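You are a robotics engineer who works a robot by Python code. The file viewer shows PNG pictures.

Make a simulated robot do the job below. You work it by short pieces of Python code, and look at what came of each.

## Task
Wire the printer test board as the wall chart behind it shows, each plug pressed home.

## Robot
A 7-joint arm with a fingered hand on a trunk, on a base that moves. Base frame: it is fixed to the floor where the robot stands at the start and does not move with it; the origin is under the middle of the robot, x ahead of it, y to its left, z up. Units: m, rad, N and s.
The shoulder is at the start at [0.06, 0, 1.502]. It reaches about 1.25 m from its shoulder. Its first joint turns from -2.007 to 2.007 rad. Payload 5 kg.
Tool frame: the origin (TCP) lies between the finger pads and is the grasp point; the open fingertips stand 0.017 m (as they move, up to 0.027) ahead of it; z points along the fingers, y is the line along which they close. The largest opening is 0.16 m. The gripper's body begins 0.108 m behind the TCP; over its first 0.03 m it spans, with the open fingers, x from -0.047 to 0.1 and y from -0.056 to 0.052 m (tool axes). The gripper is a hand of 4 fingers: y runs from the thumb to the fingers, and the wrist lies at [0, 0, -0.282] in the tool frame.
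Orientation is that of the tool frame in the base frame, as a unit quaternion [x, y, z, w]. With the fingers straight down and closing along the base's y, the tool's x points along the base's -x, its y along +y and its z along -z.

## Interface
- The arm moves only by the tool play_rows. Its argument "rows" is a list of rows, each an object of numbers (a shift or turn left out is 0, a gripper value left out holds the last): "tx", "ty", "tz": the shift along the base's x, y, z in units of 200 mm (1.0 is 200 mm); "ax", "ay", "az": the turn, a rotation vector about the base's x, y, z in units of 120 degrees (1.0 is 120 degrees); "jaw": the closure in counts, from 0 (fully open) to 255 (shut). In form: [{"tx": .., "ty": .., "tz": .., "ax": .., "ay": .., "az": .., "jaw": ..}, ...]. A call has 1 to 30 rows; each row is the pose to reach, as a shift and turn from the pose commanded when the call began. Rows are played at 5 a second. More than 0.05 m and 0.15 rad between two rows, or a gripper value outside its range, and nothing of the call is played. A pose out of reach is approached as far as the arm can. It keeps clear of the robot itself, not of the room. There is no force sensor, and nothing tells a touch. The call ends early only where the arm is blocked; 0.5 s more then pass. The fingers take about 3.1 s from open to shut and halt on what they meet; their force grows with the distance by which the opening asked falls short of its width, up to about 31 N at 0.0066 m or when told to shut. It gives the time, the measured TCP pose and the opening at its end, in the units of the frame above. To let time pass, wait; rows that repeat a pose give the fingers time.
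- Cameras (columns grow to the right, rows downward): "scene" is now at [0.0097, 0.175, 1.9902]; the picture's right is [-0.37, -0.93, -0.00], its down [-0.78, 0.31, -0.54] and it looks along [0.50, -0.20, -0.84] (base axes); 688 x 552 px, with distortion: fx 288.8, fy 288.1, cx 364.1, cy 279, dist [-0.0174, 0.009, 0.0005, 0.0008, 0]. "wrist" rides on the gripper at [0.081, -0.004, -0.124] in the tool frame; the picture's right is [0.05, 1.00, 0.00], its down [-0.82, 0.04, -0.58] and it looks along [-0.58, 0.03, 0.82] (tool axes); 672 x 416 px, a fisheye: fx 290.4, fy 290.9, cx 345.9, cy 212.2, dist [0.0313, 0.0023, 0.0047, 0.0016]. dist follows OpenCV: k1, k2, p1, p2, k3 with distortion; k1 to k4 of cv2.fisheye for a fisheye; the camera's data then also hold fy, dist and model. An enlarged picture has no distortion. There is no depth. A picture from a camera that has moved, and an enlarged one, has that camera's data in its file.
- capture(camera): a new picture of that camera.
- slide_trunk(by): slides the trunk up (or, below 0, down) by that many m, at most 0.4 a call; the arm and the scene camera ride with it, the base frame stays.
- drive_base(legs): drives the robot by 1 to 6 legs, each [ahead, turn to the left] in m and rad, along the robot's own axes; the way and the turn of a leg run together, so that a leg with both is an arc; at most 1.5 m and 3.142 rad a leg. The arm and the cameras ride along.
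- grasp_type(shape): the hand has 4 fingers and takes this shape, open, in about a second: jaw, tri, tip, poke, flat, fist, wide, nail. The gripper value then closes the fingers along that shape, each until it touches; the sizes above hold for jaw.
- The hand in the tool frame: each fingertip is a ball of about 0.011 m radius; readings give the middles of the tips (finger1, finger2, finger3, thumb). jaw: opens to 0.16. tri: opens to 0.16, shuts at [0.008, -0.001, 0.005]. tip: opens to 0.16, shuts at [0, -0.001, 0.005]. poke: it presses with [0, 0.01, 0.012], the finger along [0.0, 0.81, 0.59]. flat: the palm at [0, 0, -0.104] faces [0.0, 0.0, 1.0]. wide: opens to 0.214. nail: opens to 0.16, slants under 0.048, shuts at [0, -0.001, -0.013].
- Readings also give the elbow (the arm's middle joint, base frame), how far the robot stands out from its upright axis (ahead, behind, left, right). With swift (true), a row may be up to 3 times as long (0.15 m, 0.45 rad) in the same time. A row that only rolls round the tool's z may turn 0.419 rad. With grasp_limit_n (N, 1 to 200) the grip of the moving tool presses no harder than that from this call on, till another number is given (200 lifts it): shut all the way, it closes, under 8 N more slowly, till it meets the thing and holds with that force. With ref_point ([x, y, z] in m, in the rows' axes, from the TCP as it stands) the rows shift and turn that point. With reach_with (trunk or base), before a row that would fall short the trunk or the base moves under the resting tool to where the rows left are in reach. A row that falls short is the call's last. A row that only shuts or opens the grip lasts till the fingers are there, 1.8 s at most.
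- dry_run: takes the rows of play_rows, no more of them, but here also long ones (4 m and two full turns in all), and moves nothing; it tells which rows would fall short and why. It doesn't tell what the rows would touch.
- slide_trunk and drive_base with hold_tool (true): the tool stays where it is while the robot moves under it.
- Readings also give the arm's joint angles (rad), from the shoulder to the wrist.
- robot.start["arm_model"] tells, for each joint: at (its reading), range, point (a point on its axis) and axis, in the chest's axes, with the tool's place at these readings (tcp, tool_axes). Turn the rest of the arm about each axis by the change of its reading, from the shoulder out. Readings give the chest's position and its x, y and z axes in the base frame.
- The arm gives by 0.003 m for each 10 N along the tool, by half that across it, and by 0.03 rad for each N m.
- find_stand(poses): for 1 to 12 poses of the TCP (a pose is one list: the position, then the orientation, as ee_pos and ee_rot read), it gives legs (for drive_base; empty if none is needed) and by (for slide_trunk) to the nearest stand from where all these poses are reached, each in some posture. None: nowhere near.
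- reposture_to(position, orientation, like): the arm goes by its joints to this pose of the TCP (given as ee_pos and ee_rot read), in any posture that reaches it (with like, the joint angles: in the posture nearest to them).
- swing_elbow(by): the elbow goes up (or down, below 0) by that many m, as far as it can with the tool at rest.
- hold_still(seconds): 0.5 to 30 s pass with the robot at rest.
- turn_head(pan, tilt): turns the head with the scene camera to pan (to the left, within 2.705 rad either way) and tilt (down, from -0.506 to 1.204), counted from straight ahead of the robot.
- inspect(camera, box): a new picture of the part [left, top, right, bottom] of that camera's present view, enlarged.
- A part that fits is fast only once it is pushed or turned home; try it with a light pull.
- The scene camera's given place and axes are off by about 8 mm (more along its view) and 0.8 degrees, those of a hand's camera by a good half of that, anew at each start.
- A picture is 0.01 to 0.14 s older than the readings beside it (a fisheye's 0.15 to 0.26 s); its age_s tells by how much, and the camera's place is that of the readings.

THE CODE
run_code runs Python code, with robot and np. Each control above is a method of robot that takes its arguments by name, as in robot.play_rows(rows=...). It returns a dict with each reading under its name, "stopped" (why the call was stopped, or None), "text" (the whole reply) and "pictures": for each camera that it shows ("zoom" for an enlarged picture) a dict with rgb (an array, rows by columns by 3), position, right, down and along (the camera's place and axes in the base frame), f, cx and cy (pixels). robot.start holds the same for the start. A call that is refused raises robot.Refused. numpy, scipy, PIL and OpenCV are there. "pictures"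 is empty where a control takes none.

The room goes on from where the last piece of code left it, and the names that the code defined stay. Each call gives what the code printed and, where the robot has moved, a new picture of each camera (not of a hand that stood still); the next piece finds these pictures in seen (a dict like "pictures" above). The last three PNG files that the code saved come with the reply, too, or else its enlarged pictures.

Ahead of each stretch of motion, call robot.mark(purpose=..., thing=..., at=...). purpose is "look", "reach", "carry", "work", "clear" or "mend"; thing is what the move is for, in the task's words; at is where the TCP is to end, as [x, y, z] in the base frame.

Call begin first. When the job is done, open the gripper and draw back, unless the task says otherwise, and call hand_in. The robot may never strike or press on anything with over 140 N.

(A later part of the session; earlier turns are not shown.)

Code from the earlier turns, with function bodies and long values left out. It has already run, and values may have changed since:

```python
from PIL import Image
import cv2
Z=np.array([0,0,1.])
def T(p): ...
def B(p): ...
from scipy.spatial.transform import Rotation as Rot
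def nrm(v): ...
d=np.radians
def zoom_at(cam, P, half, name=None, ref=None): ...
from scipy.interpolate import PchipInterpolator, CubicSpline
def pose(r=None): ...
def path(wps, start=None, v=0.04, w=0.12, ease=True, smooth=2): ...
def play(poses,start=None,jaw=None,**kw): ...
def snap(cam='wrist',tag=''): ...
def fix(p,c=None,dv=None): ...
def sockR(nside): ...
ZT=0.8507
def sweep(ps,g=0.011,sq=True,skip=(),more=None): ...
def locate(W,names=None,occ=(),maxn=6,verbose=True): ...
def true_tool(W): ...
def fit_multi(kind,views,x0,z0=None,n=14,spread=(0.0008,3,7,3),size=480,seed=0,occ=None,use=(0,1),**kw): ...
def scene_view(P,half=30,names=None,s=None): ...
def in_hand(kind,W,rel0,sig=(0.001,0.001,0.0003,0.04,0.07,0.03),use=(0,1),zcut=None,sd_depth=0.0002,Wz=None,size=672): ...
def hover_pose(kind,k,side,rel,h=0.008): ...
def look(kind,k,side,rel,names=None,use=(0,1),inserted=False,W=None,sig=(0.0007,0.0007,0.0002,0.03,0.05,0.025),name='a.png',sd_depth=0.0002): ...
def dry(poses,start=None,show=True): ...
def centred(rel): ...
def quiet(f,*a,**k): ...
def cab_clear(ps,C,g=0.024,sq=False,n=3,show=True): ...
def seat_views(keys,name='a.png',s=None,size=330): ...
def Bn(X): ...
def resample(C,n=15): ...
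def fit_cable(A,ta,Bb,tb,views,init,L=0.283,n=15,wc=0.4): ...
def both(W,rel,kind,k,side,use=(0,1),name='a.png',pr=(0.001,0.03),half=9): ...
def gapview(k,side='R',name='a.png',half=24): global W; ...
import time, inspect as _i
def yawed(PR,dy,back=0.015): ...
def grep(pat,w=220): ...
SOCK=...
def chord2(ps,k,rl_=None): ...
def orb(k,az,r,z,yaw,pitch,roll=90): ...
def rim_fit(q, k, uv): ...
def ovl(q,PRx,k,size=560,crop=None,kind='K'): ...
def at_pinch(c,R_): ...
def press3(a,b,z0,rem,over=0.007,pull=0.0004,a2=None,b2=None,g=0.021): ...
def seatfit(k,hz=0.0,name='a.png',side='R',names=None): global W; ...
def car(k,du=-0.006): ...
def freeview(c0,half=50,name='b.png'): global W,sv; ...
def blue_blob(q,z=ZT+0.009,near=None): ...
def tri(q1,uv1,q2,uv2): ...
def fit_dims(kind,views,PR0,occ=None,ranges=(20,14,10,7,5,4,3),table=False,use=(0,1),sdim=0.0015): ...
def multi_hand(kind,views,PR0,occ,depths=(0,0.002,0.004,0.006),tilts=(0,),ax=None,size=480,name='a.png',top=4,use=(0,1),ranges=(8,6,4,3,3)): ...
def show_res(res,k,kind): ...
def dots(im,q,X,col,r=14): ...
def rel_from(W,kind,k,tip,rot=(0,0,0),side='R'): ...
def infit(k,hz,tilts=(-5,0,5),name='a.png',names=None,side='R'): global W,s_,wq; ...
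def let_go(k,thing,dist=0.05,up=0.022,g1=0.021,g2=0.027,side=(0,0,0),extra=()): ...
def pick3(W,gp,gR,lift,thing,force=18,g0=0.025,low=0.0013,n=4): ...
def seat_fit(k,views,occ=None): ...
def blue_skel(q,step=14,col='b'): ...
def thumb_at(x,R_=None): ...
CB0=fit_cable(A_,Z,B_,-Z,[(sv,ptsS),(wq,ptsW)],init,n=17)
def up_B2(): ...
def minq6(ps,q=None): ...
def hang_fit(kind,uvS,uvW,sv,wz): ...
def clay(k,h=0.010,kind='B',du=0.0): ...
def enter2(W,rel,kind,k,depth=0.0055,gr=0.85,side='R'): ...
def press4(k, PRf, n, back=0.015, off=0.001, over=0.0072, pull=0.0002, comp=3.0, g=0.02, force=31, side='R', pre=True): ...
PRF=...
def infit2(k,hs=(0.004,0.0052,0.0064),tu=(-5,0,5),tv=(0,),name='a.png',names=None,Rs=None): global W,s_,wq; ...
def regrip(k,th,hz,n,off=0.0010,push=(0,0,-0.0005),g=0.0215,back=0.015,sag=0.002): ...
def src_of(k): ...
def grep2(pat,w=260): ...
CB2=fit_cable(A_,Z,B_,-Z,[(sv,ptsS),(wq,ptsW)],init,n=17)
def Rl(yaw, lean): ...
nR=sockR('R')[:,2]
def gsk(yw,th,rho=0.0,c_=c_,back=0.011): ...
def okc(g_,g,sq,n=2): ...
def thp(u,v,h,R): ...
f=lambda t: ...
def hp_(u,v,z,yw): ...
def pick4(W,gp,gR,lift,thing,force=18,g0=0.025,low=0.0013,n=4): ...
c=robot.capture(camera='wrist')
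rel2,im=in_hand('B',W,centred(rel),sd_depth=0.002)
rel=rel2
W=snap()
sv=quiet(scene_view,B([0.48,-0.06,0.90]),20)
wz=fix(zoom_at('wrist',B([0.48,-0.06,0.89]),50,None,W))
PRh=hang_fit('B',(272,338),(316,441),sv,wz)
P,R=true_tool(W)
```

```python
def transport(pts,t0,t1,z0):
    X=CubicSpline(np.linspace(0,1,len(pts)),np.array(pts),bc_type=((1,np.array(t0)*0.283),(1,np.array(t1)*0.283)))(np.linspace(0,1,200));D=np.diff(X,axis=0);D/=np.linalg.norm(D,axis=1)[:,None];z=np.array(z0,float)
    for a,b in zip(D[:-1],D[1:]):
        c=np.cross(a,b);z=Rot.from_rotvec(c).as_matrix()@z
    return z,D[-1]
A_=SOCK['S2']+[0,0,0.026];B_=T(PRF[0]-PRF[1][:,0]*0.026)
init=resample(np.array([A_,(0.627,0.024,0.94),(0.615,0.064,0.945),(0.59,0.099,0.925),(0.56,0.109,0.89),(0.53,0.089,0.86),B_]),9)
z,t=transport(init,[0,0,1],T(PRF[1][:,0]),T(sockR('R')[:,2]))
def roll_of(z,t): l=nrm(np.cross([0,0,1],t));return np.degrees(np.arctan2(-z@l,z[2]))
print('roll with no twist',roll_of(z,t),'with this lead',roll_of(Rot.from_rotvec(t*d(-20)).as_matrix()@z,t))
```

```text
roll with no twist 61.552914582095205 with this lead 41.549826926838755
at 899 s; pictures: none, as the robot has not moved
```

```python
from scipy.optimize import minimize
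NS=18;LS=0.283/NS
def rod_nodes(x,A):
    D=x.reshape(-1,3);D=D/np.linalg.norm(D,axis=1)[:,None];ln=np.r_[np.full(NS,LS),0.035];return np.r_[[A],A+np.cumsum(D*ln[:,None],0)],D,ln
def rod_E(x,A,t0,pin,EI=1.9e-3,wc=2.5):
    Dr=x.reshape(-1,3);nr=np.linalg.norm(Dr,axis=1)[:,None];X,D,ln=rod_nodes(x,A);Dp=np.r_[[t0],D];df=np.diff(Dp,axis=0);kk=np.full(NS+1,EI/LS);kk[0]*=2;kk[-1]*=2
    E=0.5*(kk*(df**2).sum(1)).sum();gD=np.zeros_like(Dp);gD[1:]+=kk[:,None]*df;gD[:-1]-=kk[:,None]*df;gD=gD[1:]
    m=np.r_[0,np.full(NS-1,wc*LS),0.55,0.45];E+=(m*X[:,2]).sum();gX=np.zeros_like(X);gX[:,2]+=m
    fl=np.full(NS+2,ZT+0.002);fl[-2]=ZT+0.007;fl[-1]=ZT+0.003+0.004*(1-min(1,abs(D[-1,2])*3));ob=(X[:,0]>0.565);fl[ob]+=0.016;pen=np.maximum(fl-X[:,2],0);E+=0.5*2000*(pen**2).sum();gX[:,2]-=2000*pen
    if pin is not None: e=X[-1,:2]-pin;E+=0.5*500*e@e;gX[-1,:2]+=500*e
    gD+=np.cumsum(gX[:0:-1],0)[::-1]*ln[:,None];g=(gD-D*(gD*D).sum(1)[:,None])/nr
    return E+0.005*((nr-1)**2).sum(),(g+0.01*(nr-1)*D).ravel()
def rod_sim(ps,rel_,tw,x=None,pin=None,mu=0.7,show=2):
    out=[]
    for i,(p,R) in enumerate(ps):
        Rp=R@rel_[1];A=T(p+R@rel_[0]-Rp[:,0]*0.026);t0=-T(Rp[:,0]);z=T(Rp[:,2])
        if x is None: x=np.array([nrm(t0*(1-min(1,j/7))**2+np.array([t0[0],t0[1],0])*np.sin(np.pi*min(1,j/7))+np.array([0,0,-1.])*min(1,j/7)**2) for j in range(NS+1)]).ravel()
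        for it in range(3):
            x=minimize(lambda y:(lambda e:(e[0]*100,e[1]*100))(rod_E(y,A,t0,pin)),x,jac=True,method='L-BFGS-B',options=dict(maxiter=1500,ftol=1e-14,gtol=1e-7)).x;X,D,ln=rod_nodes(x,A)
            if X[-1,2]>ZT+0.0075: pin=None;break
            if pin is None: pin=X[-1,:2].copy();break
            f=500*(X[-1,:2]-pin);fn=np.linalg.norm(f)
            if fn>mu*1.0: pin=pin+f/fn*min(0.003,(fn-mu)*0.01)
            else: break
        for a,b in zip(np.r_[[t0],D[:-1]],D):
            c=np.cross(a,b);s_=np.linalg.norm(c);z=Rot.from_rotvec(c/(s_+1e-12)*np.arctan2(s_,a@b)).as_matrix()@z
        z=Rot.from_rotvec(D[-1]*d(tw)).as_matrix()@z;t=D[-1]
        o=(i,np.round(T(p+R@rel_[0]),3),np.round(X[-1],3),round(np.degrees(np.arctan2(t[1],t[0]))),round(np.degrees(np.arcsin(-t[2]))),round(roll_of(z,t)));out.append((o,X))
        if show and(i%show==0 or i==len(ps)-1): print('%d held %s tip %s heading %d pitch %d roll %d'%o)
    return out,x,pin
ps=[pose()]+path(clay('S3'),v=0.022,w=0.11)
out,x_,pin_=rod_sim(ps,rel,-20,show=1);print(np.round(out[-1][1][::2],3))
```

```text
0 held [ 0.505 -0.116  1.137] tip [ 0.477 -0.039  0.883] heading 110 pitch 90 roll -90
1 held [ 0.504 -0.111  1.129] tip [ 0.479 -0.034  0.876] heading 108 pitch 90 roll -90
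2 held [ 0.502 -0.101  1.11 ] tip [ 0.483 -0.023  0.859] heading 104 pitch 90 roll -90
3 held [ 0.502 -0.09   1.092] tip [0.48  0.007 0.853] heading 103 pitch 89 roll -87
4 held [ 0.503 -0.077  1.075] tip [0.48  0.007 0.853] heading -87 pitch 75 roll 114
5 held [ 0.506 -0.066  1.057] tip [0.48  0.007 0.853] heading -92 pitch 61 roll 127
6 held [ 0.511 -0.056  1.038] tip [0.48  0.007 0.853] heading -101 pitch 47 roll 131
7 held [ 0.52 -0.05  1.02] tip [0.48  0.007 0.853] heading -113 pitch 35 roll 131
8 held [ 0.533 -0.046  1.005] tip [0.48  0.007 0.853] heading -124 pitch 25 roll 127
9 held [ 0.55  -0.042  0.991] tip [0.48  0.007 0.853] heading -127 pitch 19 roll 119
10 held [ 0.567 -0.038  0.979] tip [0.48  0.007 0.855] heading -132 pitch 12 roll 110
11 held [ 0.584 -0.038  0.967] tip [0.48  0.007 0.856] heading -137 pitch 7 roll 98
12 held [ 0.602 -0.039  0.955] tip [0.48  0.007 0.856] heading -141 pitch 4 roll 84
13 held [ 0.617 -0.035  0.941] tip [0.48  0.007 0.856] heading -142 pitch 4 roll 71
14 held [ 0.628 -0.029  0.925] tip [0.48  0.007 0.857] heading -138 pitch 1 roll 58
15 held [ 0.63  -0.023  0.912] tip [0.48  0.007 0.857] heading -134 pitch 1 roll 55
16 held [ 0.63  -0.019  0.906] tip [0.48  0.007 0.857] heading -132 pitch 1 roll 54
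[[ 0.63  -0.019  0.932]
 [ 0.628 -0.007  0.96 ]
 [ 0.622  0.021  0.972]
 [ 0.613  0.05   0.964]
 [ 0.601  0.072  0.945]
 [ 0.587  0.083  0.92 ]
 [ 0.568  0.084  0.894]
 [ 0.547  0.073  0.874]
 [ 0.525  0.055  0.861]
 [ 0.503  0.033  0.858]]
at 899 s; pictures: none, as the robot has not moved
```

```python
ps=[pose()]+path(clay('S3'),v=0.022,w=0.11)
o1,x_,pin_=rod_sim(ps[:3],rel,-20,show=0)
out,x_,pin_=rod_sim(ps[3:],rel,-20,x=x_,pin=np.array([0.482,-0.021]),show=1);CS3=out[-1][1]
# present shape of the S2 arch, from the scene camera and the wrist camera
sv=quiet(scene_view,B([0.69,-0.01,0.94]),40);locate(W);wq=fix(zoom_at('wrist',B([0.68,-0.01,0.95]),70,None,W),None,W['dv'])
Image.fromarray(np.hstack([sv['rgb'],cv2.resize(wq['rgb'],(sv['rgb'].shape[0],)*2)])).save('a.png');print(sv['rgb'].shape)
print([p[:2] for p in blue_skel(sv,22) if p[2]<6]);print([p[:2] for p in blue_skel(wq,26) if p[2]<8])
```

```text
0 held [ 0.502 -0.09   1.092] tip [ 0.482 -0.021  0.853] heading -84 pitch 80 roll 108
1 held [ 0.503 -0.077  1.075] tip [ 0.482 -0.021  0.853] heading -86 pitch 65 roll 126
2 held [ 0.506 -0.066  1.057] tip [ 0.482 -0.021  0.853] heading -89 pitch 52 roll 134
3 held [ 0.511 -0.056  1.038] tip [ 0.482 -0.021  0.853] heading -95 pitch 39 roll 136
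4 held [ 0.52 -0.05  1.02] tip [ 0.482 -0.021  0.853] heading -102 pitch 28 roll 135
5 held [ 0.533 -0.046  1.005] tip [ 0.482 -0.021  0.853] heading -111 pitch 21 roll 130
6 held [ 0.55  -0.042  0.991] tip [ 0.482 -0.021  0.854] heading -115 pitch 15 roll 120
7 held [ 0.567 -0.038  0.979] tip [ 0.482 -0.021  0.855] heading -118 pitch 10 roll 108
8 held [ 0.584 -0.038  0.967] tip [ 0.482 -0.021  0.856] heading -124 pitch 5 roll 97
9 held [ 0.602 -0.039  0.955] tip [ 0.482 -0.021  0.856] heading -128 pitch 3 roll 83
10 held [ 0.617 -0.035  0.941] tip [ 0.482 -0.021  0.857] heading -129 pitch 1 roll 68
11 held [ 0.628 -0.029  0.925] tip [ 0.482 -0.021  0.857] heading -127 pitch 1 roll 54
12 held [ 0.63  -0.023  0.912] tip [ 0.482 -0.021  0.857] heading -122 pitch 1 roll 49
13 held [ 0.63  -0.019  0.906] tip [ 0.482 -0.021  0.857] heading -120 pitch 1 roll 47
cam  dv [0. 0. 0. 0. 0. 0.] sd [1. 1. 1.]
(548, 688, 3)
[(416, 286), (218, 396), (422, 315), (227, 352), (676, 447), (624, 547), (259, 270), (248, 293), (400, 410), (383, 424), (238, 479), (645, 499), (239, 314), (426, 337), (397, 236), (408, 257), (417, 384), (310, 425), (363, 437), (635, 523), (424, 359), (221, 374), (215, 418), (236, 447), (687, 390), (265, 477), (399, 181)]
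[(592, 493), (554, 447), (371, 551), (357, 518), (253, 182), (345, 492), (385, 575), (403, 598), (428, 620), (398, 346), (259, 336), (543, 480), (602, 518), (528, 547), (252, 208), (546, 525), (534, 586), (265, 233), (346, 310), (368, 326), (422, 359), (445, 373), (467, 390), (492, 407), (516, 421), (299, 422), (316, 446), (331, 468), (578, 532), (453, 631), (288, 180)]
at 899 s; pictures: a.png
```

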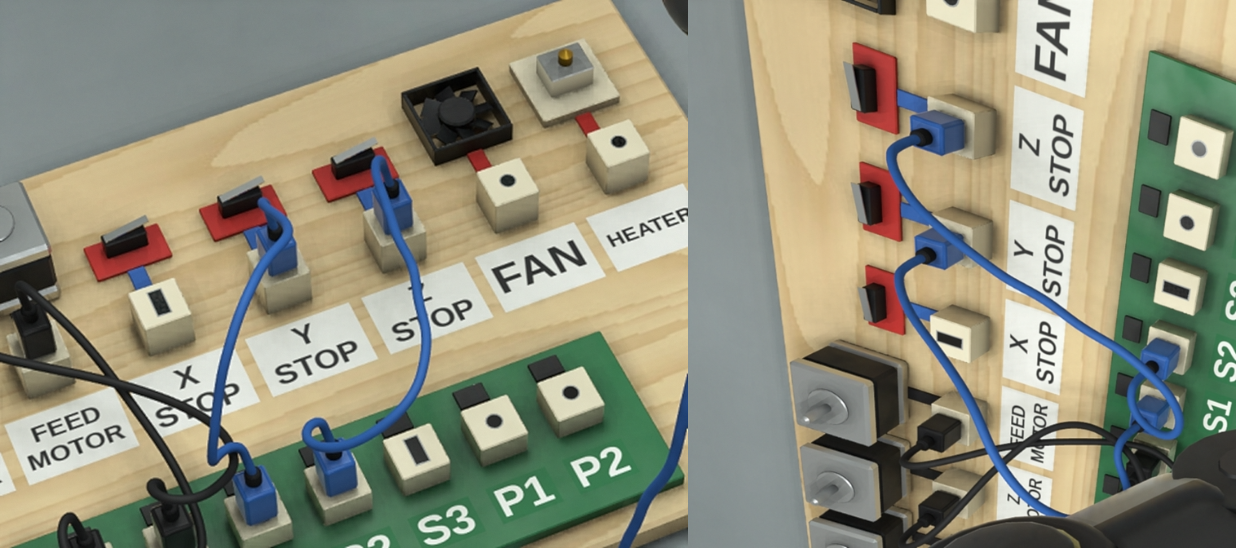

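```python
ptsS=[(416,286),(422,315),(400,410),(383,424),(426,337),(397,236),(408,257),(417,384),(310,425),(363,437),(424,359),(380,160),(335,443)]
ptsW=[(253,182),(252,208),(265,233),(346,310),(368,326),(398,346),(422,359),(445,373),(467,390),(492,407),(516,421),(554,447),(592,493),(602,518),(578,532),(543,480)]
A_=SOCK['S2']+[0,0,0.026];B_=SOCK['ZS']+[0,0,0.026]
CB2=fit_cable(A_,Z,B_,-Z,[(sv,ptsS),(wq,ptsW)],CB2+np.sin(np.linspace(0,np.pi,17))[:,None]*[0,0.03,0.005],n=17);print(np.round(CB2,3))
ptsS=[(218,396),(227,352),(259,270),(248,293),(239,314),(221,374),(215,418),(236,447),(213,455),(283,225),(268,203)]
ptsW=[(259,336),(299,422),(316,446),(331,468),(345,492),(357,518),(371,551),(385,575),(403,598),(428,620),(453,631),(528,547),(534,586)]
CB0=fit_cable(SOCK['S1']+[0,0,0.026],Z,SOCK['YS']+[0,0,0.026],-Z,[(sv,ptsS),(wq,ptsW)],CB0,n=17);print(np.round(CB0[::2],3))
ps=path(clay('S3'),v=0.022,w=0.11);Q=minq6(ps);print(np.round(Q[::6],2));sweep(ps,0.014,True);o=cab_clear(ps,CB2,0.014,True,show=False);print([(float(a[0]),a[2]) for a in o[6:]]);print(len(ps),dry(ps))
```

```text
cost 9.1
[[ 0.628  0.017  0.913]
 [ 0.629  0.023  0.93 ]
 [ 0.62   0.028  0.944]
 [ 0.606  0.026  0.955]
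 [ 0.596  0.015  0.964]
 [ 0.597 -0.001  0.971]
 [ 0.608 -0.014  0.977]
 [ 0.624 -0.022  0.979]
 [ 0.641 -0.026  0.978]
 [ 0.658 -0.03   0.975]
 [ 0.675 -0.031  0.972]
 [ 0.692 -0.036  0.969]
 [ 0.709 -0.039  0.964]
 [ 0.724 -0.043  0.956]
 [ 0.737 -0.046  0.945]
 [ 0.746 -0.051  0.931]
 [ 0.748 -0.055  0.913]]
cost 7.1
[[0.627 0.053 0.913]
 [0.622 0.064 0.944]
 [0.615 0.067 0.977]
 [0.63  0.053 1.005]
 [0.656 0.03  1.009]
 [0.681 0.015 0.991]
 [0.709 0.009 0.97 ]
 [0.735 0.005 0.946]
 [0.746 0.001 0.913]]
[[ 1.56  1.25  1.93  2.49  2.   -1.5   0.69  0.  ]
 [ 1.44  1.38  1.66  2.51  1.82 -1.31  0.93  0.  ]
 [ 1.45  1.67  1.49  2.23  1.84 -1.18  0.68  0.  ]]
  min clearance [((21.6, 'f2tip', 'S3'), 15), ((27.1, 'f2tip', 'S3'), 14), ((40.1, 'f2tip', 'S3'), 13)]
[(81.2, 'thtip'), (61.9, 'thtip'), (41.4, 'thtip'), (22.6, 'thtip'), (9.9, 'thtip'), (6.8, 'thtip'), (1.8, 'thdip'), (5.0, 'thdip'), (3.0, 'thpip'), (0.2, 'thpip')]
16 True
at 899 s; pictures: scene, wrist
```

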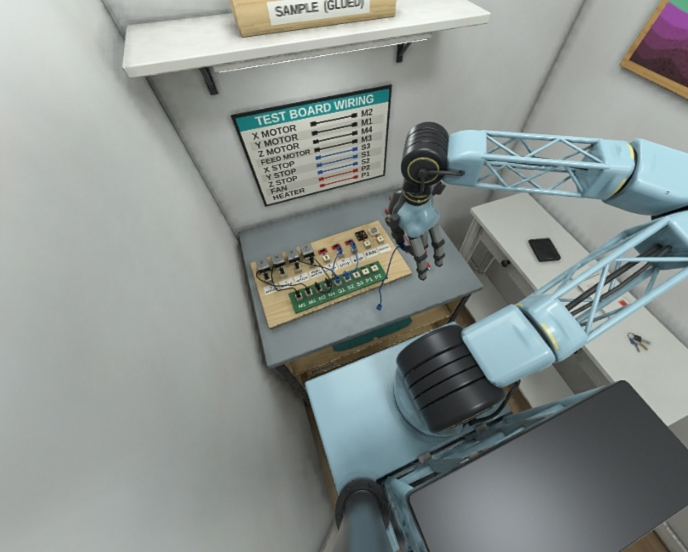

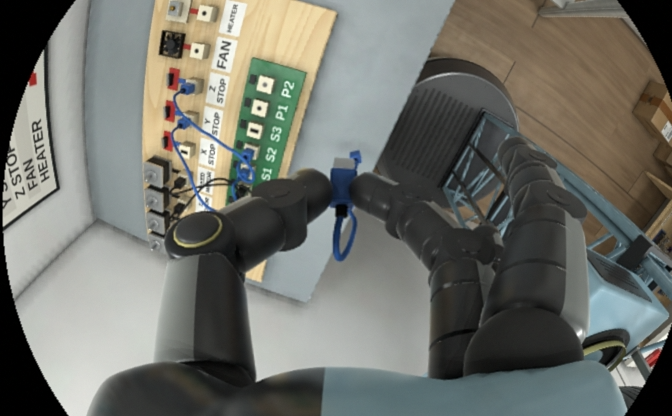

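```python
r=play(ps+[ps[-1]],None,255);print(r['fingertips'])
sv=quiet(scene_view,B([0.56,0.0,0.90]),50);Image.fromarray(sv['rgb']).save('b.png')
W,rel=look('B','S3','R',rel);rel_b=both(W,rel,'B','S3','R',name='c.png',pr=(0.002,0.05))
```

```text
t 903.1 stop None uvz [ 0.6288 -0.03    0.9232] gap 0.0102 q [1.436, 1.747, 1.436, 2.173, 1.833, -1.136, 0.625] elbow [ 0.26 -0.48  1.16] chest z 1.2565
 err mm [ 0.1 -2.1 -0.8] rot [ 0.0019  0.0045 -0.002 ]
[[0.0302, 0.0948, 0.006], [0.0008, 0.0133, 0.0063], [-0.0299, 0.0937, 0.0051], [-0.0006, -0.0184, 0.0034]]
search 0.61 (next -) [ 0.2 -0.2  0.1 14.2 24.7 18. ]
d [-0.02  0.04  0.19 -4.53  5.32  2.87] depth 0.17 rms 0.64 n 177
 theta 34.3 rho -0.7 skew -0.5  pinch in plug mm [-14.   -0.    5.9] tip in tool [ 9.37 -1.06 29.23]
cam  P2:26/0.08 P1:16/0.11 FAN:18/0.05 S3:16/0.02 XS:28/0.03 dv [-0.56 -0.02  0.67  0.04  1.53  1.12] sd [0.16 0.1  0.12]
tip - socket mm [ 0.79 -0.82  8.66] front [ 0.67 -1.11 17.65] rot err deg [ 1.84 -0.8  -0.62]
 theta 34.3 rho -0.1 skew -0.0  pinch in plug mm [-13.8   0.2   5.7] tip in tool [ 9.42 -1.08 29.01]
tip - socket mm [ 0.8  -0.99  8.81] front [ 0.61 -1.29 17.8 ] rot err deg [ 1.9  -1.2  -1.21]
at 903 s; pictures: scene, wrist, b.png, a.png, c.png
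```

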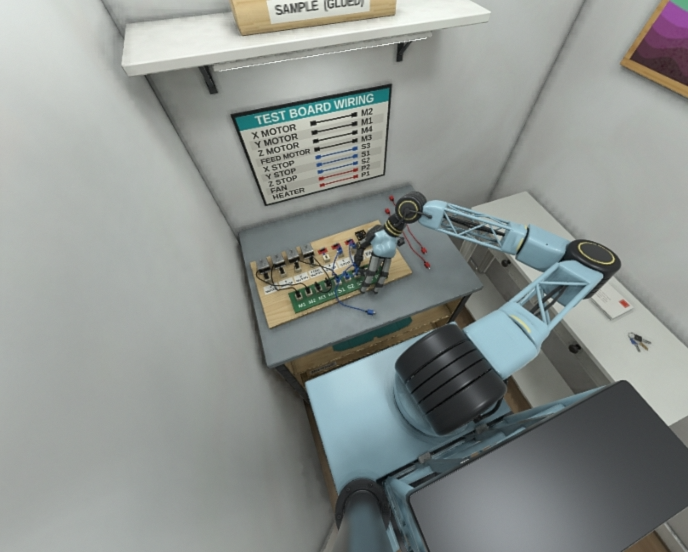

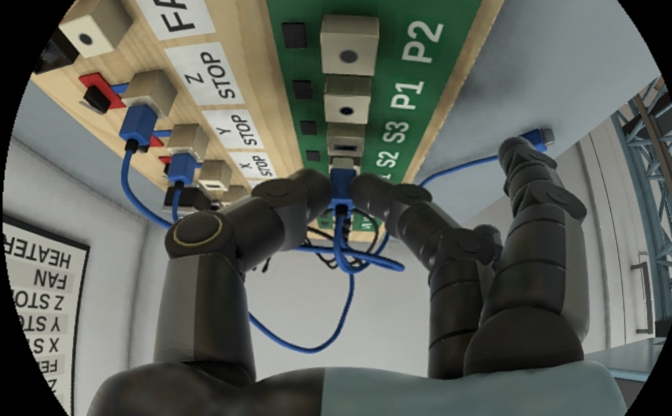

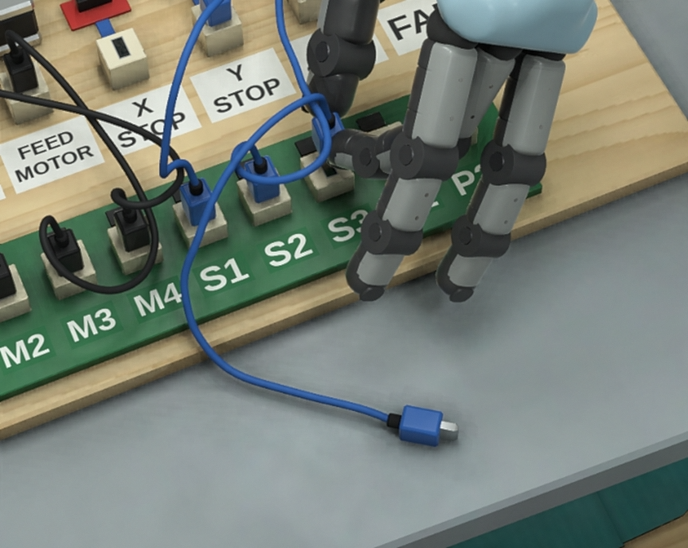

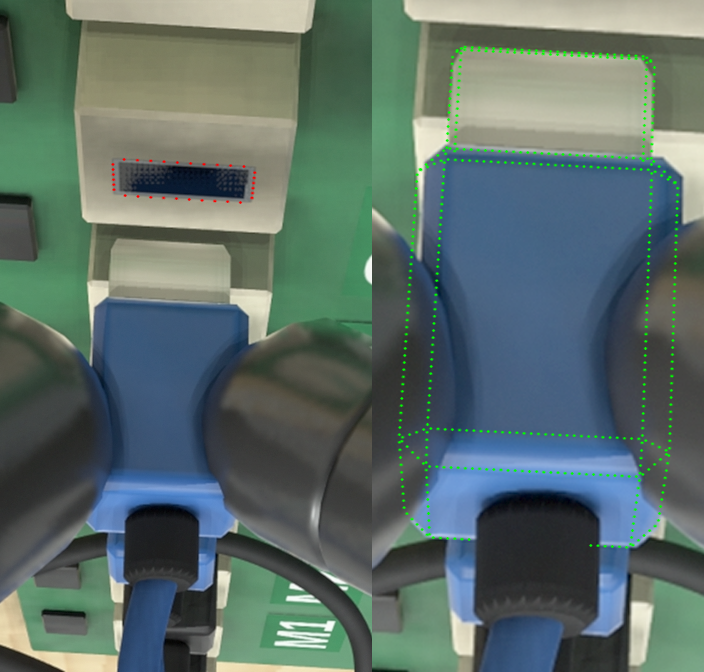

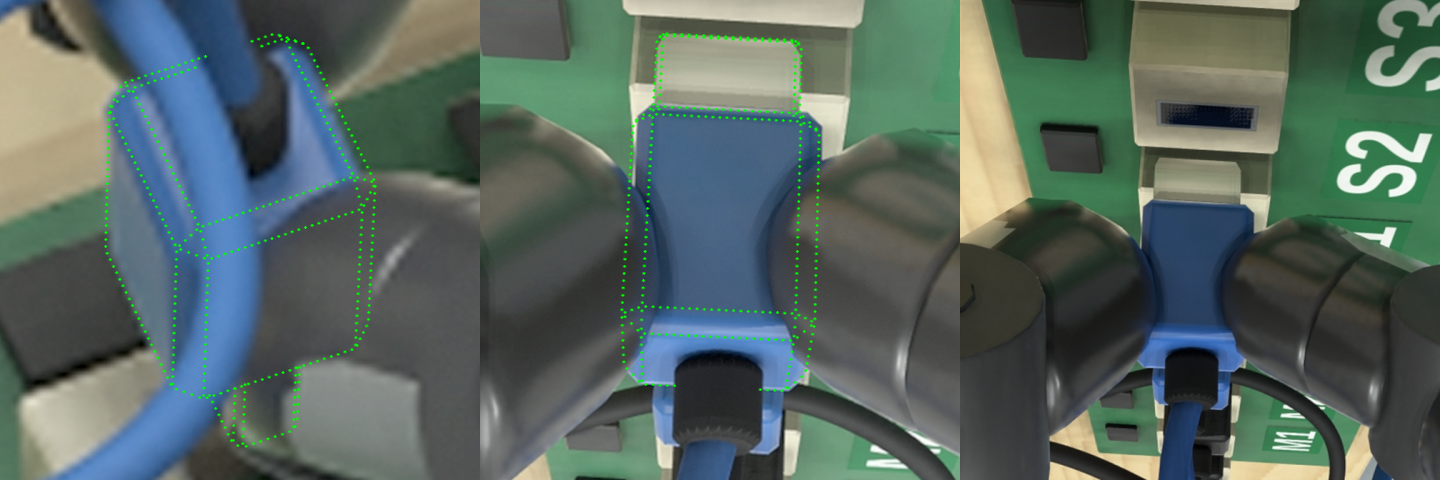

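```python
rel=rel_from(W,'B','S3',(0.8,-0.9,8.75),(1.3,-1.0,-0.9))
robot.mark(purpose='work',thing='blue plug into S3',at=list(hover_pose('B','S3','R',rel,-0.009)[0]))
r=enter2(W,rel,'B','S3',depth=0.006);print(r['fingertips'])
PRf=infit2('S3',tu=(-6,-2,2),tv=(0,))
```

```text
theta 34.9 rho -0.5 skew -0.3  pinch in plug mm [-13.8   0.1   6.1] tip in tool [ 9.4  -1.07 29.1 ]
tip - socket mm [ 0.8  -0.9   8.75] front [ 0.64 -1.1  17.75] rot err deg [ 1.3 -1.  -0.9]
t 904.8 stop None uvz [ 0.6287 -0.0281  0.9099] gap 0.0105 q [1.422, 1.758, 1.415, 2.161, 1.812, -1.145, 0.625] elbow [ 0.27 -0.48  1.16] chest z 1.2606
[[0.0302, 0.0948, 0.006], [0.0008, 0.0133, 0.0063], [-0.0299, 0.0937, 0.0051], [-0.0003, -0.0173, 0.0033]]
cam  P2:25/0.09 P1:18/0.08 FAN:22/0.05 S3:22/0.02 dv [-0.55 -0.53  0.82 -0.71  0.43  0.51] sd [0.2  0.18 0.12]
[115. 307.   0.] front [-0.3 -0.1  6. ] rot [ 1.7 -0.2 -0.7]
[115. 307.   0.] front [-0.3 -0.1  6. ] rot [ 1.7 -0.2 -0.6]
[105. 298.   0.] front [-0.4 -0.1  6.1] rot [ 1.9 -1.1  0.9]
pinch [-0.1 -6.1 19.3]
at 905 s; pictures: scene, wrist, a.png
```

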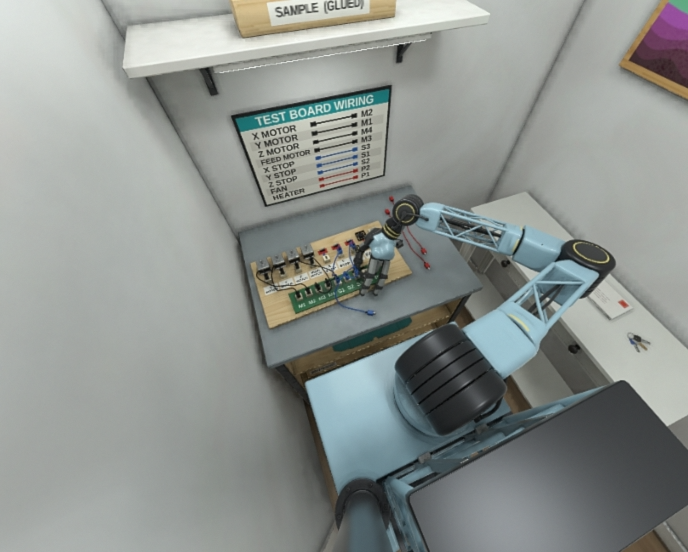

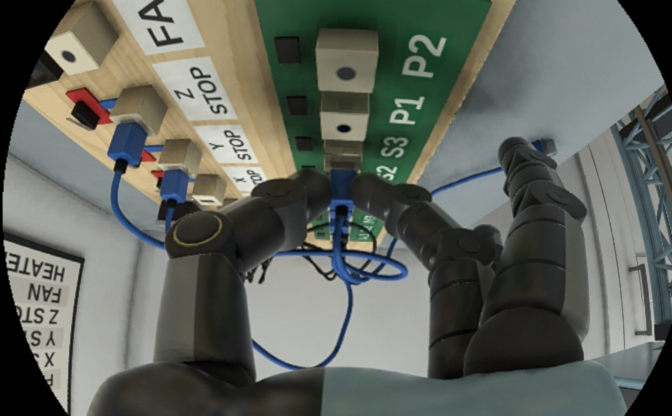

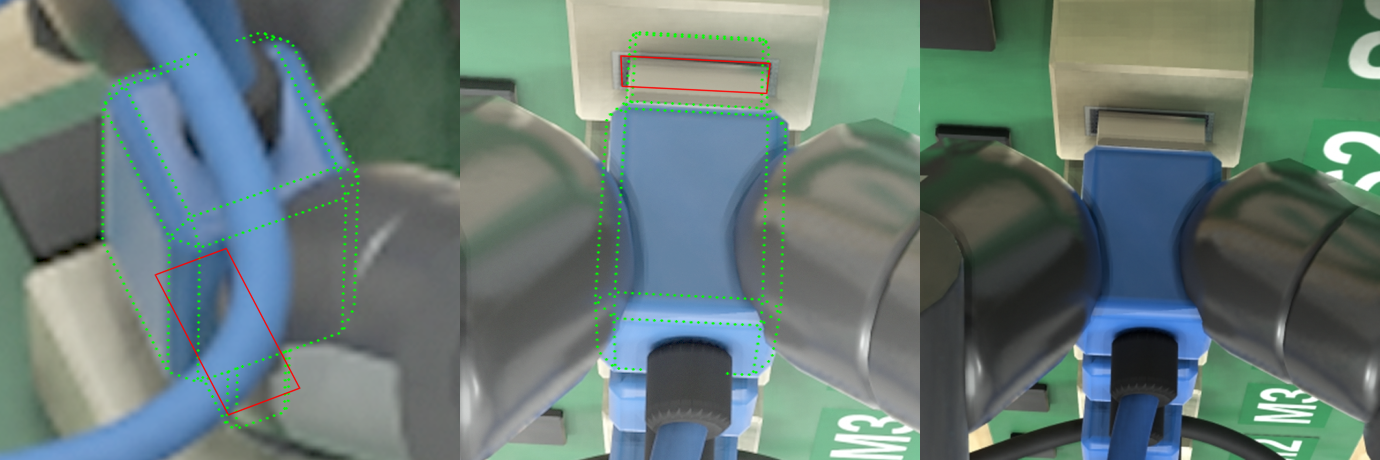

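```python
r=regrip('S3',33,0.005,nR,push=(0.0003,0.0013,-0.002),g=0.0215);print(r['fingertips'])
PRf=infit2('S3',tu=(-8,-4,0),tv=(0,))
```

```text
t 907.2 stop None uvz [ 0.6282 -0.0221  0.9101] gap 0.0221 q [1.389, 1.728, 1.412, 2.169, 1.792, -1.15, 0.661] elbow [ 0.28 -0.48  1.18] chest z 1.2605
 err mm [-0.3  0.8 -3.5] rot [-0.0064 -0.0011 -0.0008]
[[0.0303, 0.1234, -0.0131], [0.0012, 0.0208, 0.0067], [-0.0301, 0.1243, -0.0143], [0.0001, -0.0227, 0.0034]]
cam  P2:24/0.09 P1:25/0.07 FAN:19/0.06 S3:25/0.03 dv [ 0.04  1.03  0.7  -1.55  0.28  1.57] sd [0.21 0.18 0.13]
[203. 926.   0.] front [-0.3 -0.   5.3] rot [ 2.3 -2.2 -1.3]
[199. 931.   0.] front [-0.3 -0.1  5.5] rot [ 1.7 -2.2 -1.4]
[200. 917.   0.] front [-0.3 -0.2  5.5] rot [ 1.1 -2.2 -1.5]
pinch [-0.5 -0.6 18.9]
at 907 s; pictures: scene, wrist, a.png
```

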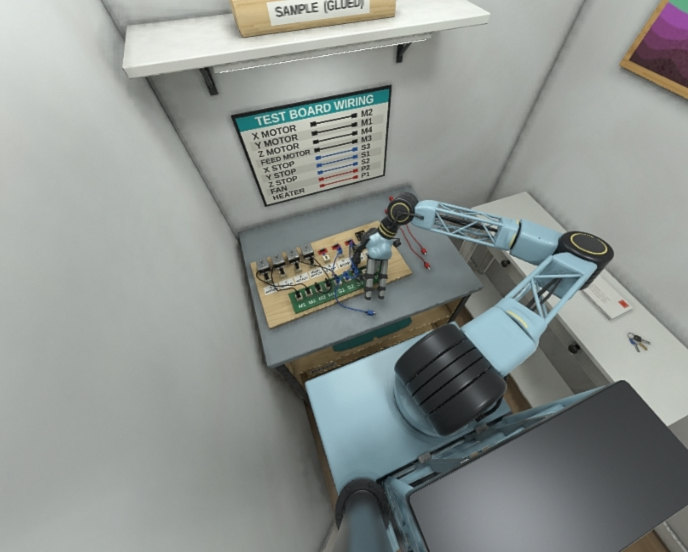

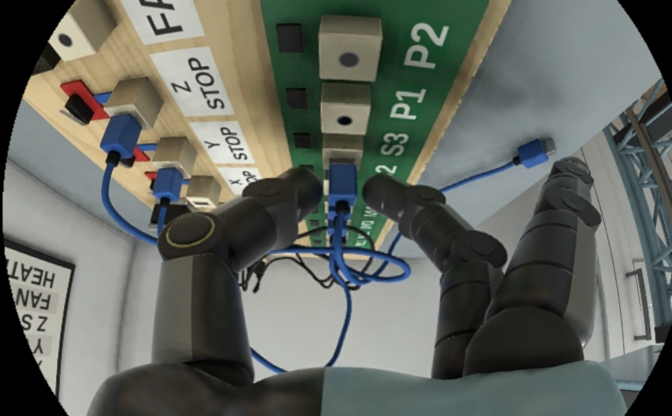

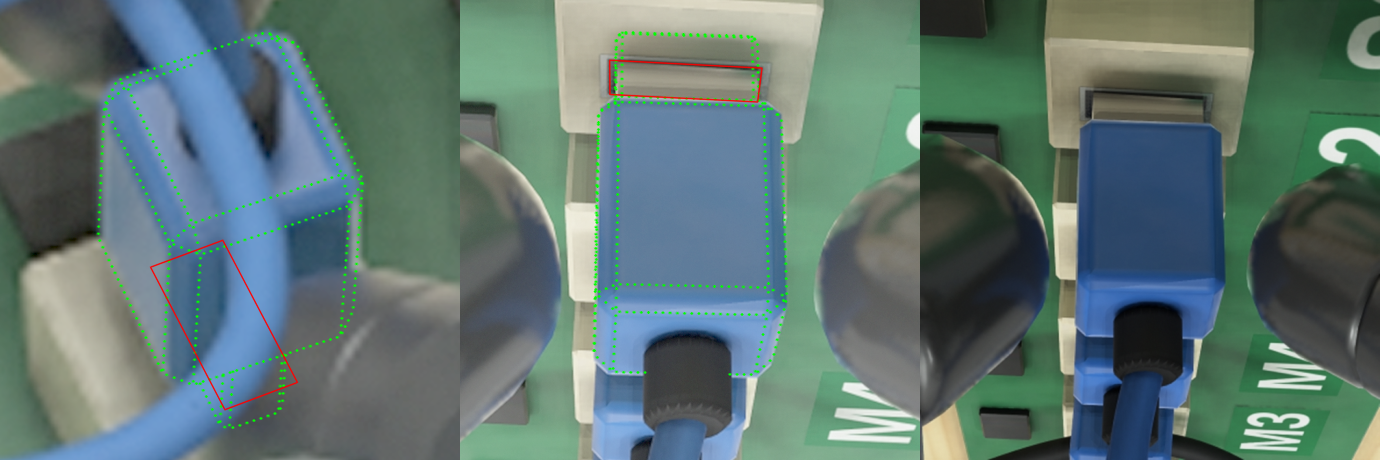

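```python
r=press4('S3',PRf,nR,comp=3.5,over=0.0075,g=0.021);print(r['fingertips'])
gapview('S3',half=20);seat_views(['S1','S2','S3'],'b.png')
```

```text
shift [-0.3 -1.   1.4] rem 5.3 turn [-2.4  5.7  0. ] end pinch [ 1.3 -1.  15.2]
t 910.3 stop None uvz [ 0.6314 -0.0216  0.9059] gap 0.0128 q [1.326, 1.696, 1.408, 2.119, 1.848, -1.206, 0.7] elbow [ 0.31 -0.47  1.19] chest z 1.2577
 err mm [ 1.3  1.1 -1.1] rot [0.0033 0.0003 0.004 ]
[[0.0296, 0.1043, 0.0007], [0.0002, 0.014, 0.0064], [-0.0302, 0.0996, 0.0046], [0.0001, -0.0169, 0.0016]]
cam  P2:23/0.05 P1:26/0.08 FAN:17/0.07 S3:9/0.07 dv [ 0.09  0.93  0.66 -1.38  0.66  0.9 ] sd [0.2  0.2  0.15]
now pinch [ 1.  -0.4 14. ] [(2.5, 'thtip', 'S3'), (5.5, 'f2tip', 'S3'), (15.6, 'thtip', 'P1'), (15.9, 'thtip', 'pcb')]
at 910 s; pictures: scene, wrist, a.png, b.png
```

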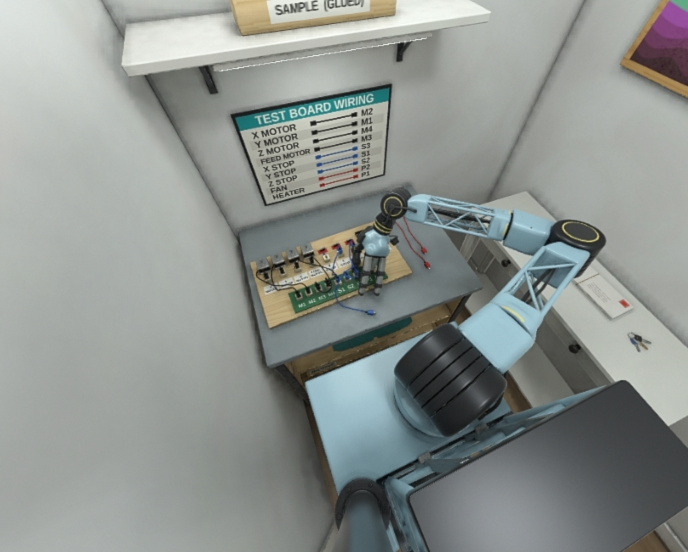

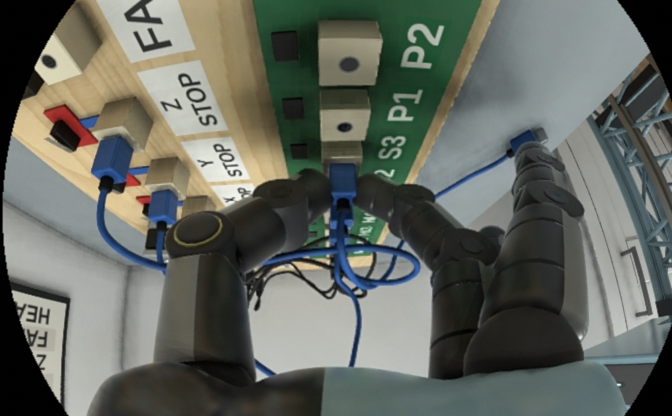

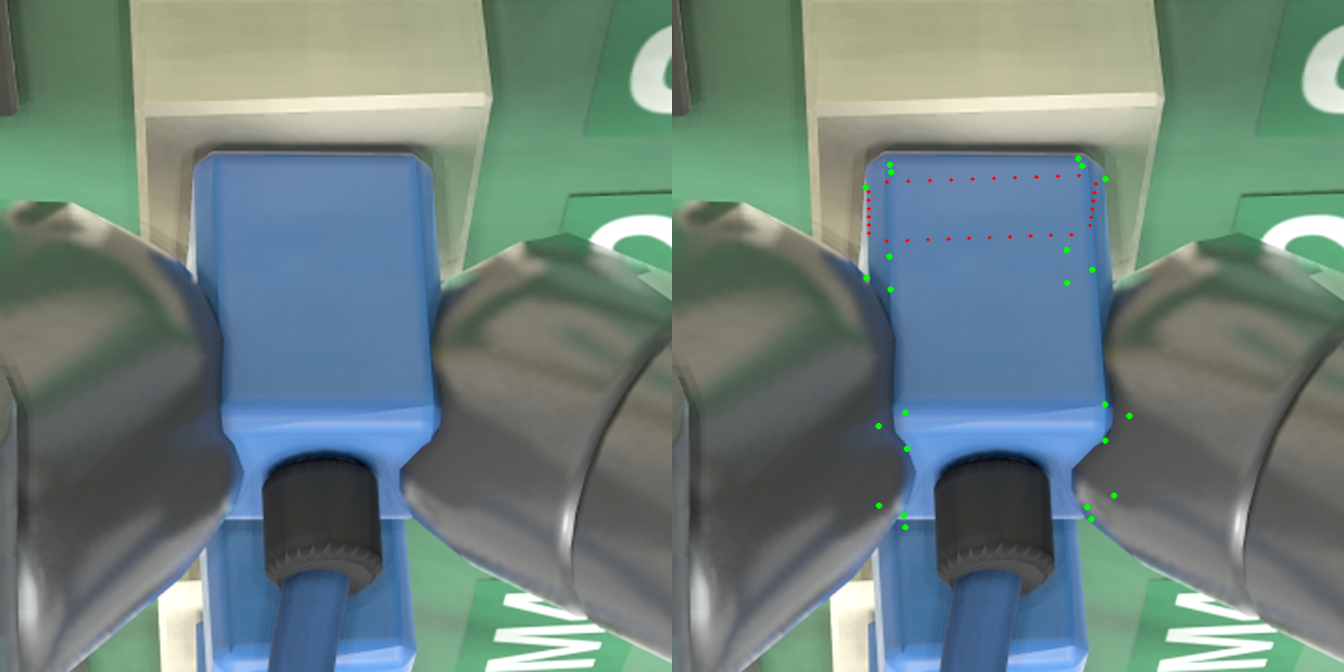

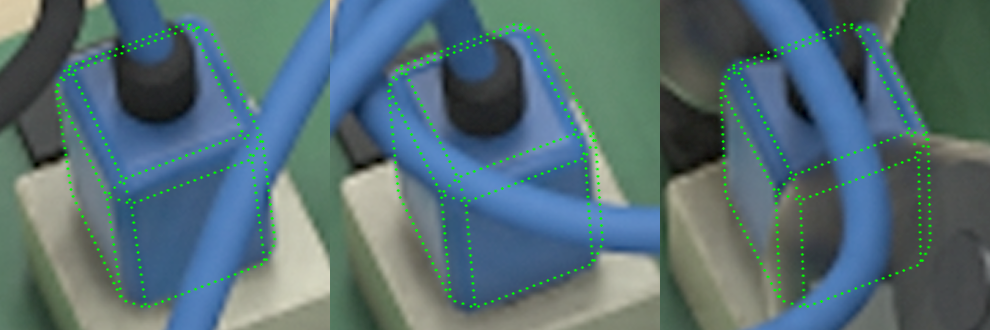

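```python
s=snap('scene');sv=quiet(scene_view,B([0.63,0.0,0.95]),17,None,s);wq=fix(zoom_at('wrist',B([0.62,0.0,0.955]),75,None,W),None,W['dv'])
Image.fromarray(sv['rgb']).save('a.png');Image.fromarray(wq['rgb']).save('b.png')
```

```text
at 910 s; pictures: a.png, b.png
```

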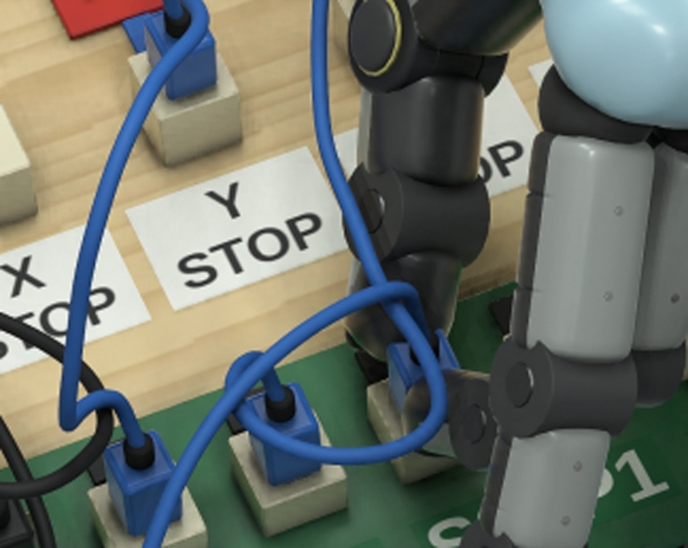

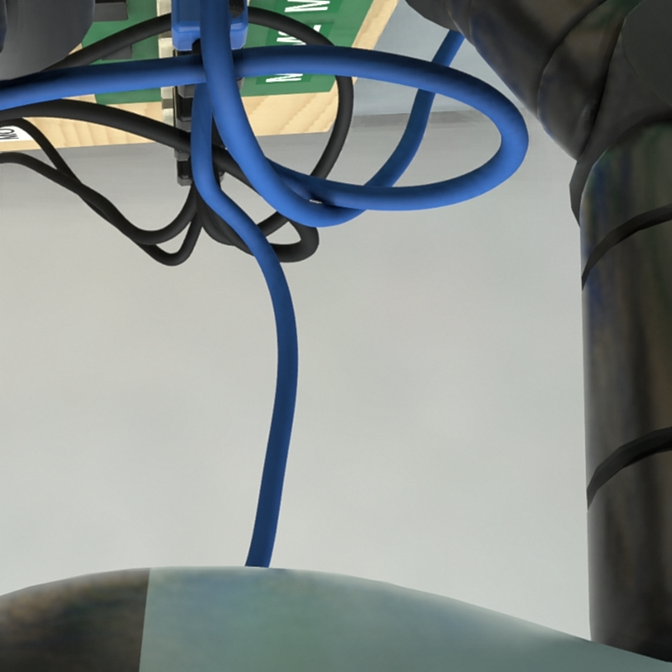

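```python
r=let_go('S3','blue plug in S3',side=(0,-0.008,0),up=0.016)
gapview('S3',half=18)
sv=quiet(scene_view,B([0.56,0.0,0.90]),45);Image.fromarray(sv['rgb']).save('b.png')
bl=blue_blob(sv);print(bl);c0=B(min(bl,key=lambda x:x[0]));s1_=quiet(scene_view,c0,9);w1_=fix(zoom_at('wrist',c0,30,None,W),None,W['dv'])
x0=np.array([T(c0)[0]-0.004,T(c0)[1]-0.008,0,d(-122),0,d(90)])
xF,PRF,im=fit_multi('B',[s1_,w1_],x0,ZT,n=8,spread=(0.0015,4,3,3));Image.fromarray(im).save('c.png')
print([p[:2] for p in blue_skel(sv,30) if p[2]<6]);print([p[:2] for p in blue_skel(W,18) if p[2]<4.5])
```

```text
min clearance [((9.6, 'f2tip', 'bootS3'), 0), ((28.5, 'f2tip', 'bootS3'), 1), ((41.8, 'f2tip', 'bootS3'), 2)]
t 912.1 stop None uvz [ 0.6357 -0.0561  0.9653] gap 0.0276 q [1.367, 1.639, 1.506, 2.101, 1.962, -1.285, 0.656] elbow [ 0.29 -0.48  1.22] chest z 1.2568
 err mm [-1.  -1.2  0.6] rot [0. 0. 0.]
cam  P2:24/0.11 FAN:26/0.09 P1:21/0.11 XS:24/0.05 dv [-0.8  -0.3   0.25  0.44  0.61  0.9 ] sd [0.24 0.16 0.15]
now pinch [  5.9 -34.6  74. ] [(45.1, 'thtip', 'bootS3'), (46.0, 'f2tip', 'bootS3'), (49.2, 'thtip', 'plugS3'), (50.9, 'f2tip', 'plugS3')]
[[0.652, -0.029, 0.86], [0.647, 0.01, 0.86], [0.646, 0.047, 0.86], [0.484, -0.011, 0.86]]
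scores [(1340, [-121.0, 1.0, 91.0]), (1340, [-121.0, 1.0, 92.0]), (1326, [-121.0, 1.0, 92.0]), (1215, [-119.0, 0.0, 92.0])]
front [ 0.4786 -0.0203  0.8583] yaw,pitch,roll [-120.7    0.6   91.4] lift -0.1
[(188, 0), (217, 168), (191, 376), (213, 397), (159, 73), (152, 103), (305, 184), (181, 243), (171, 339), (243, 410), (274, 418), (304, 425), (334, 431), (364, 437), (174, 29), (169, 272), (165, 307), (275, 27), (286, 59), (297, 88), (279, 113), (177, 176)]
[(178, 132), (154, 89), (176, 173), (359, 181), (217, 191), (337, 220), (321, 305), (471, 128), (452, 140), (163, 149), (436, 150), (416, 164), (257, 261), (273, 274), (288, 286), (303, 297), (202, 206), (351, 241), (318, 183), (355, 259), (351, 278), (341, 301)]
at 912 s; pictures: scene, wrist, a.png, b.png, c.png
```

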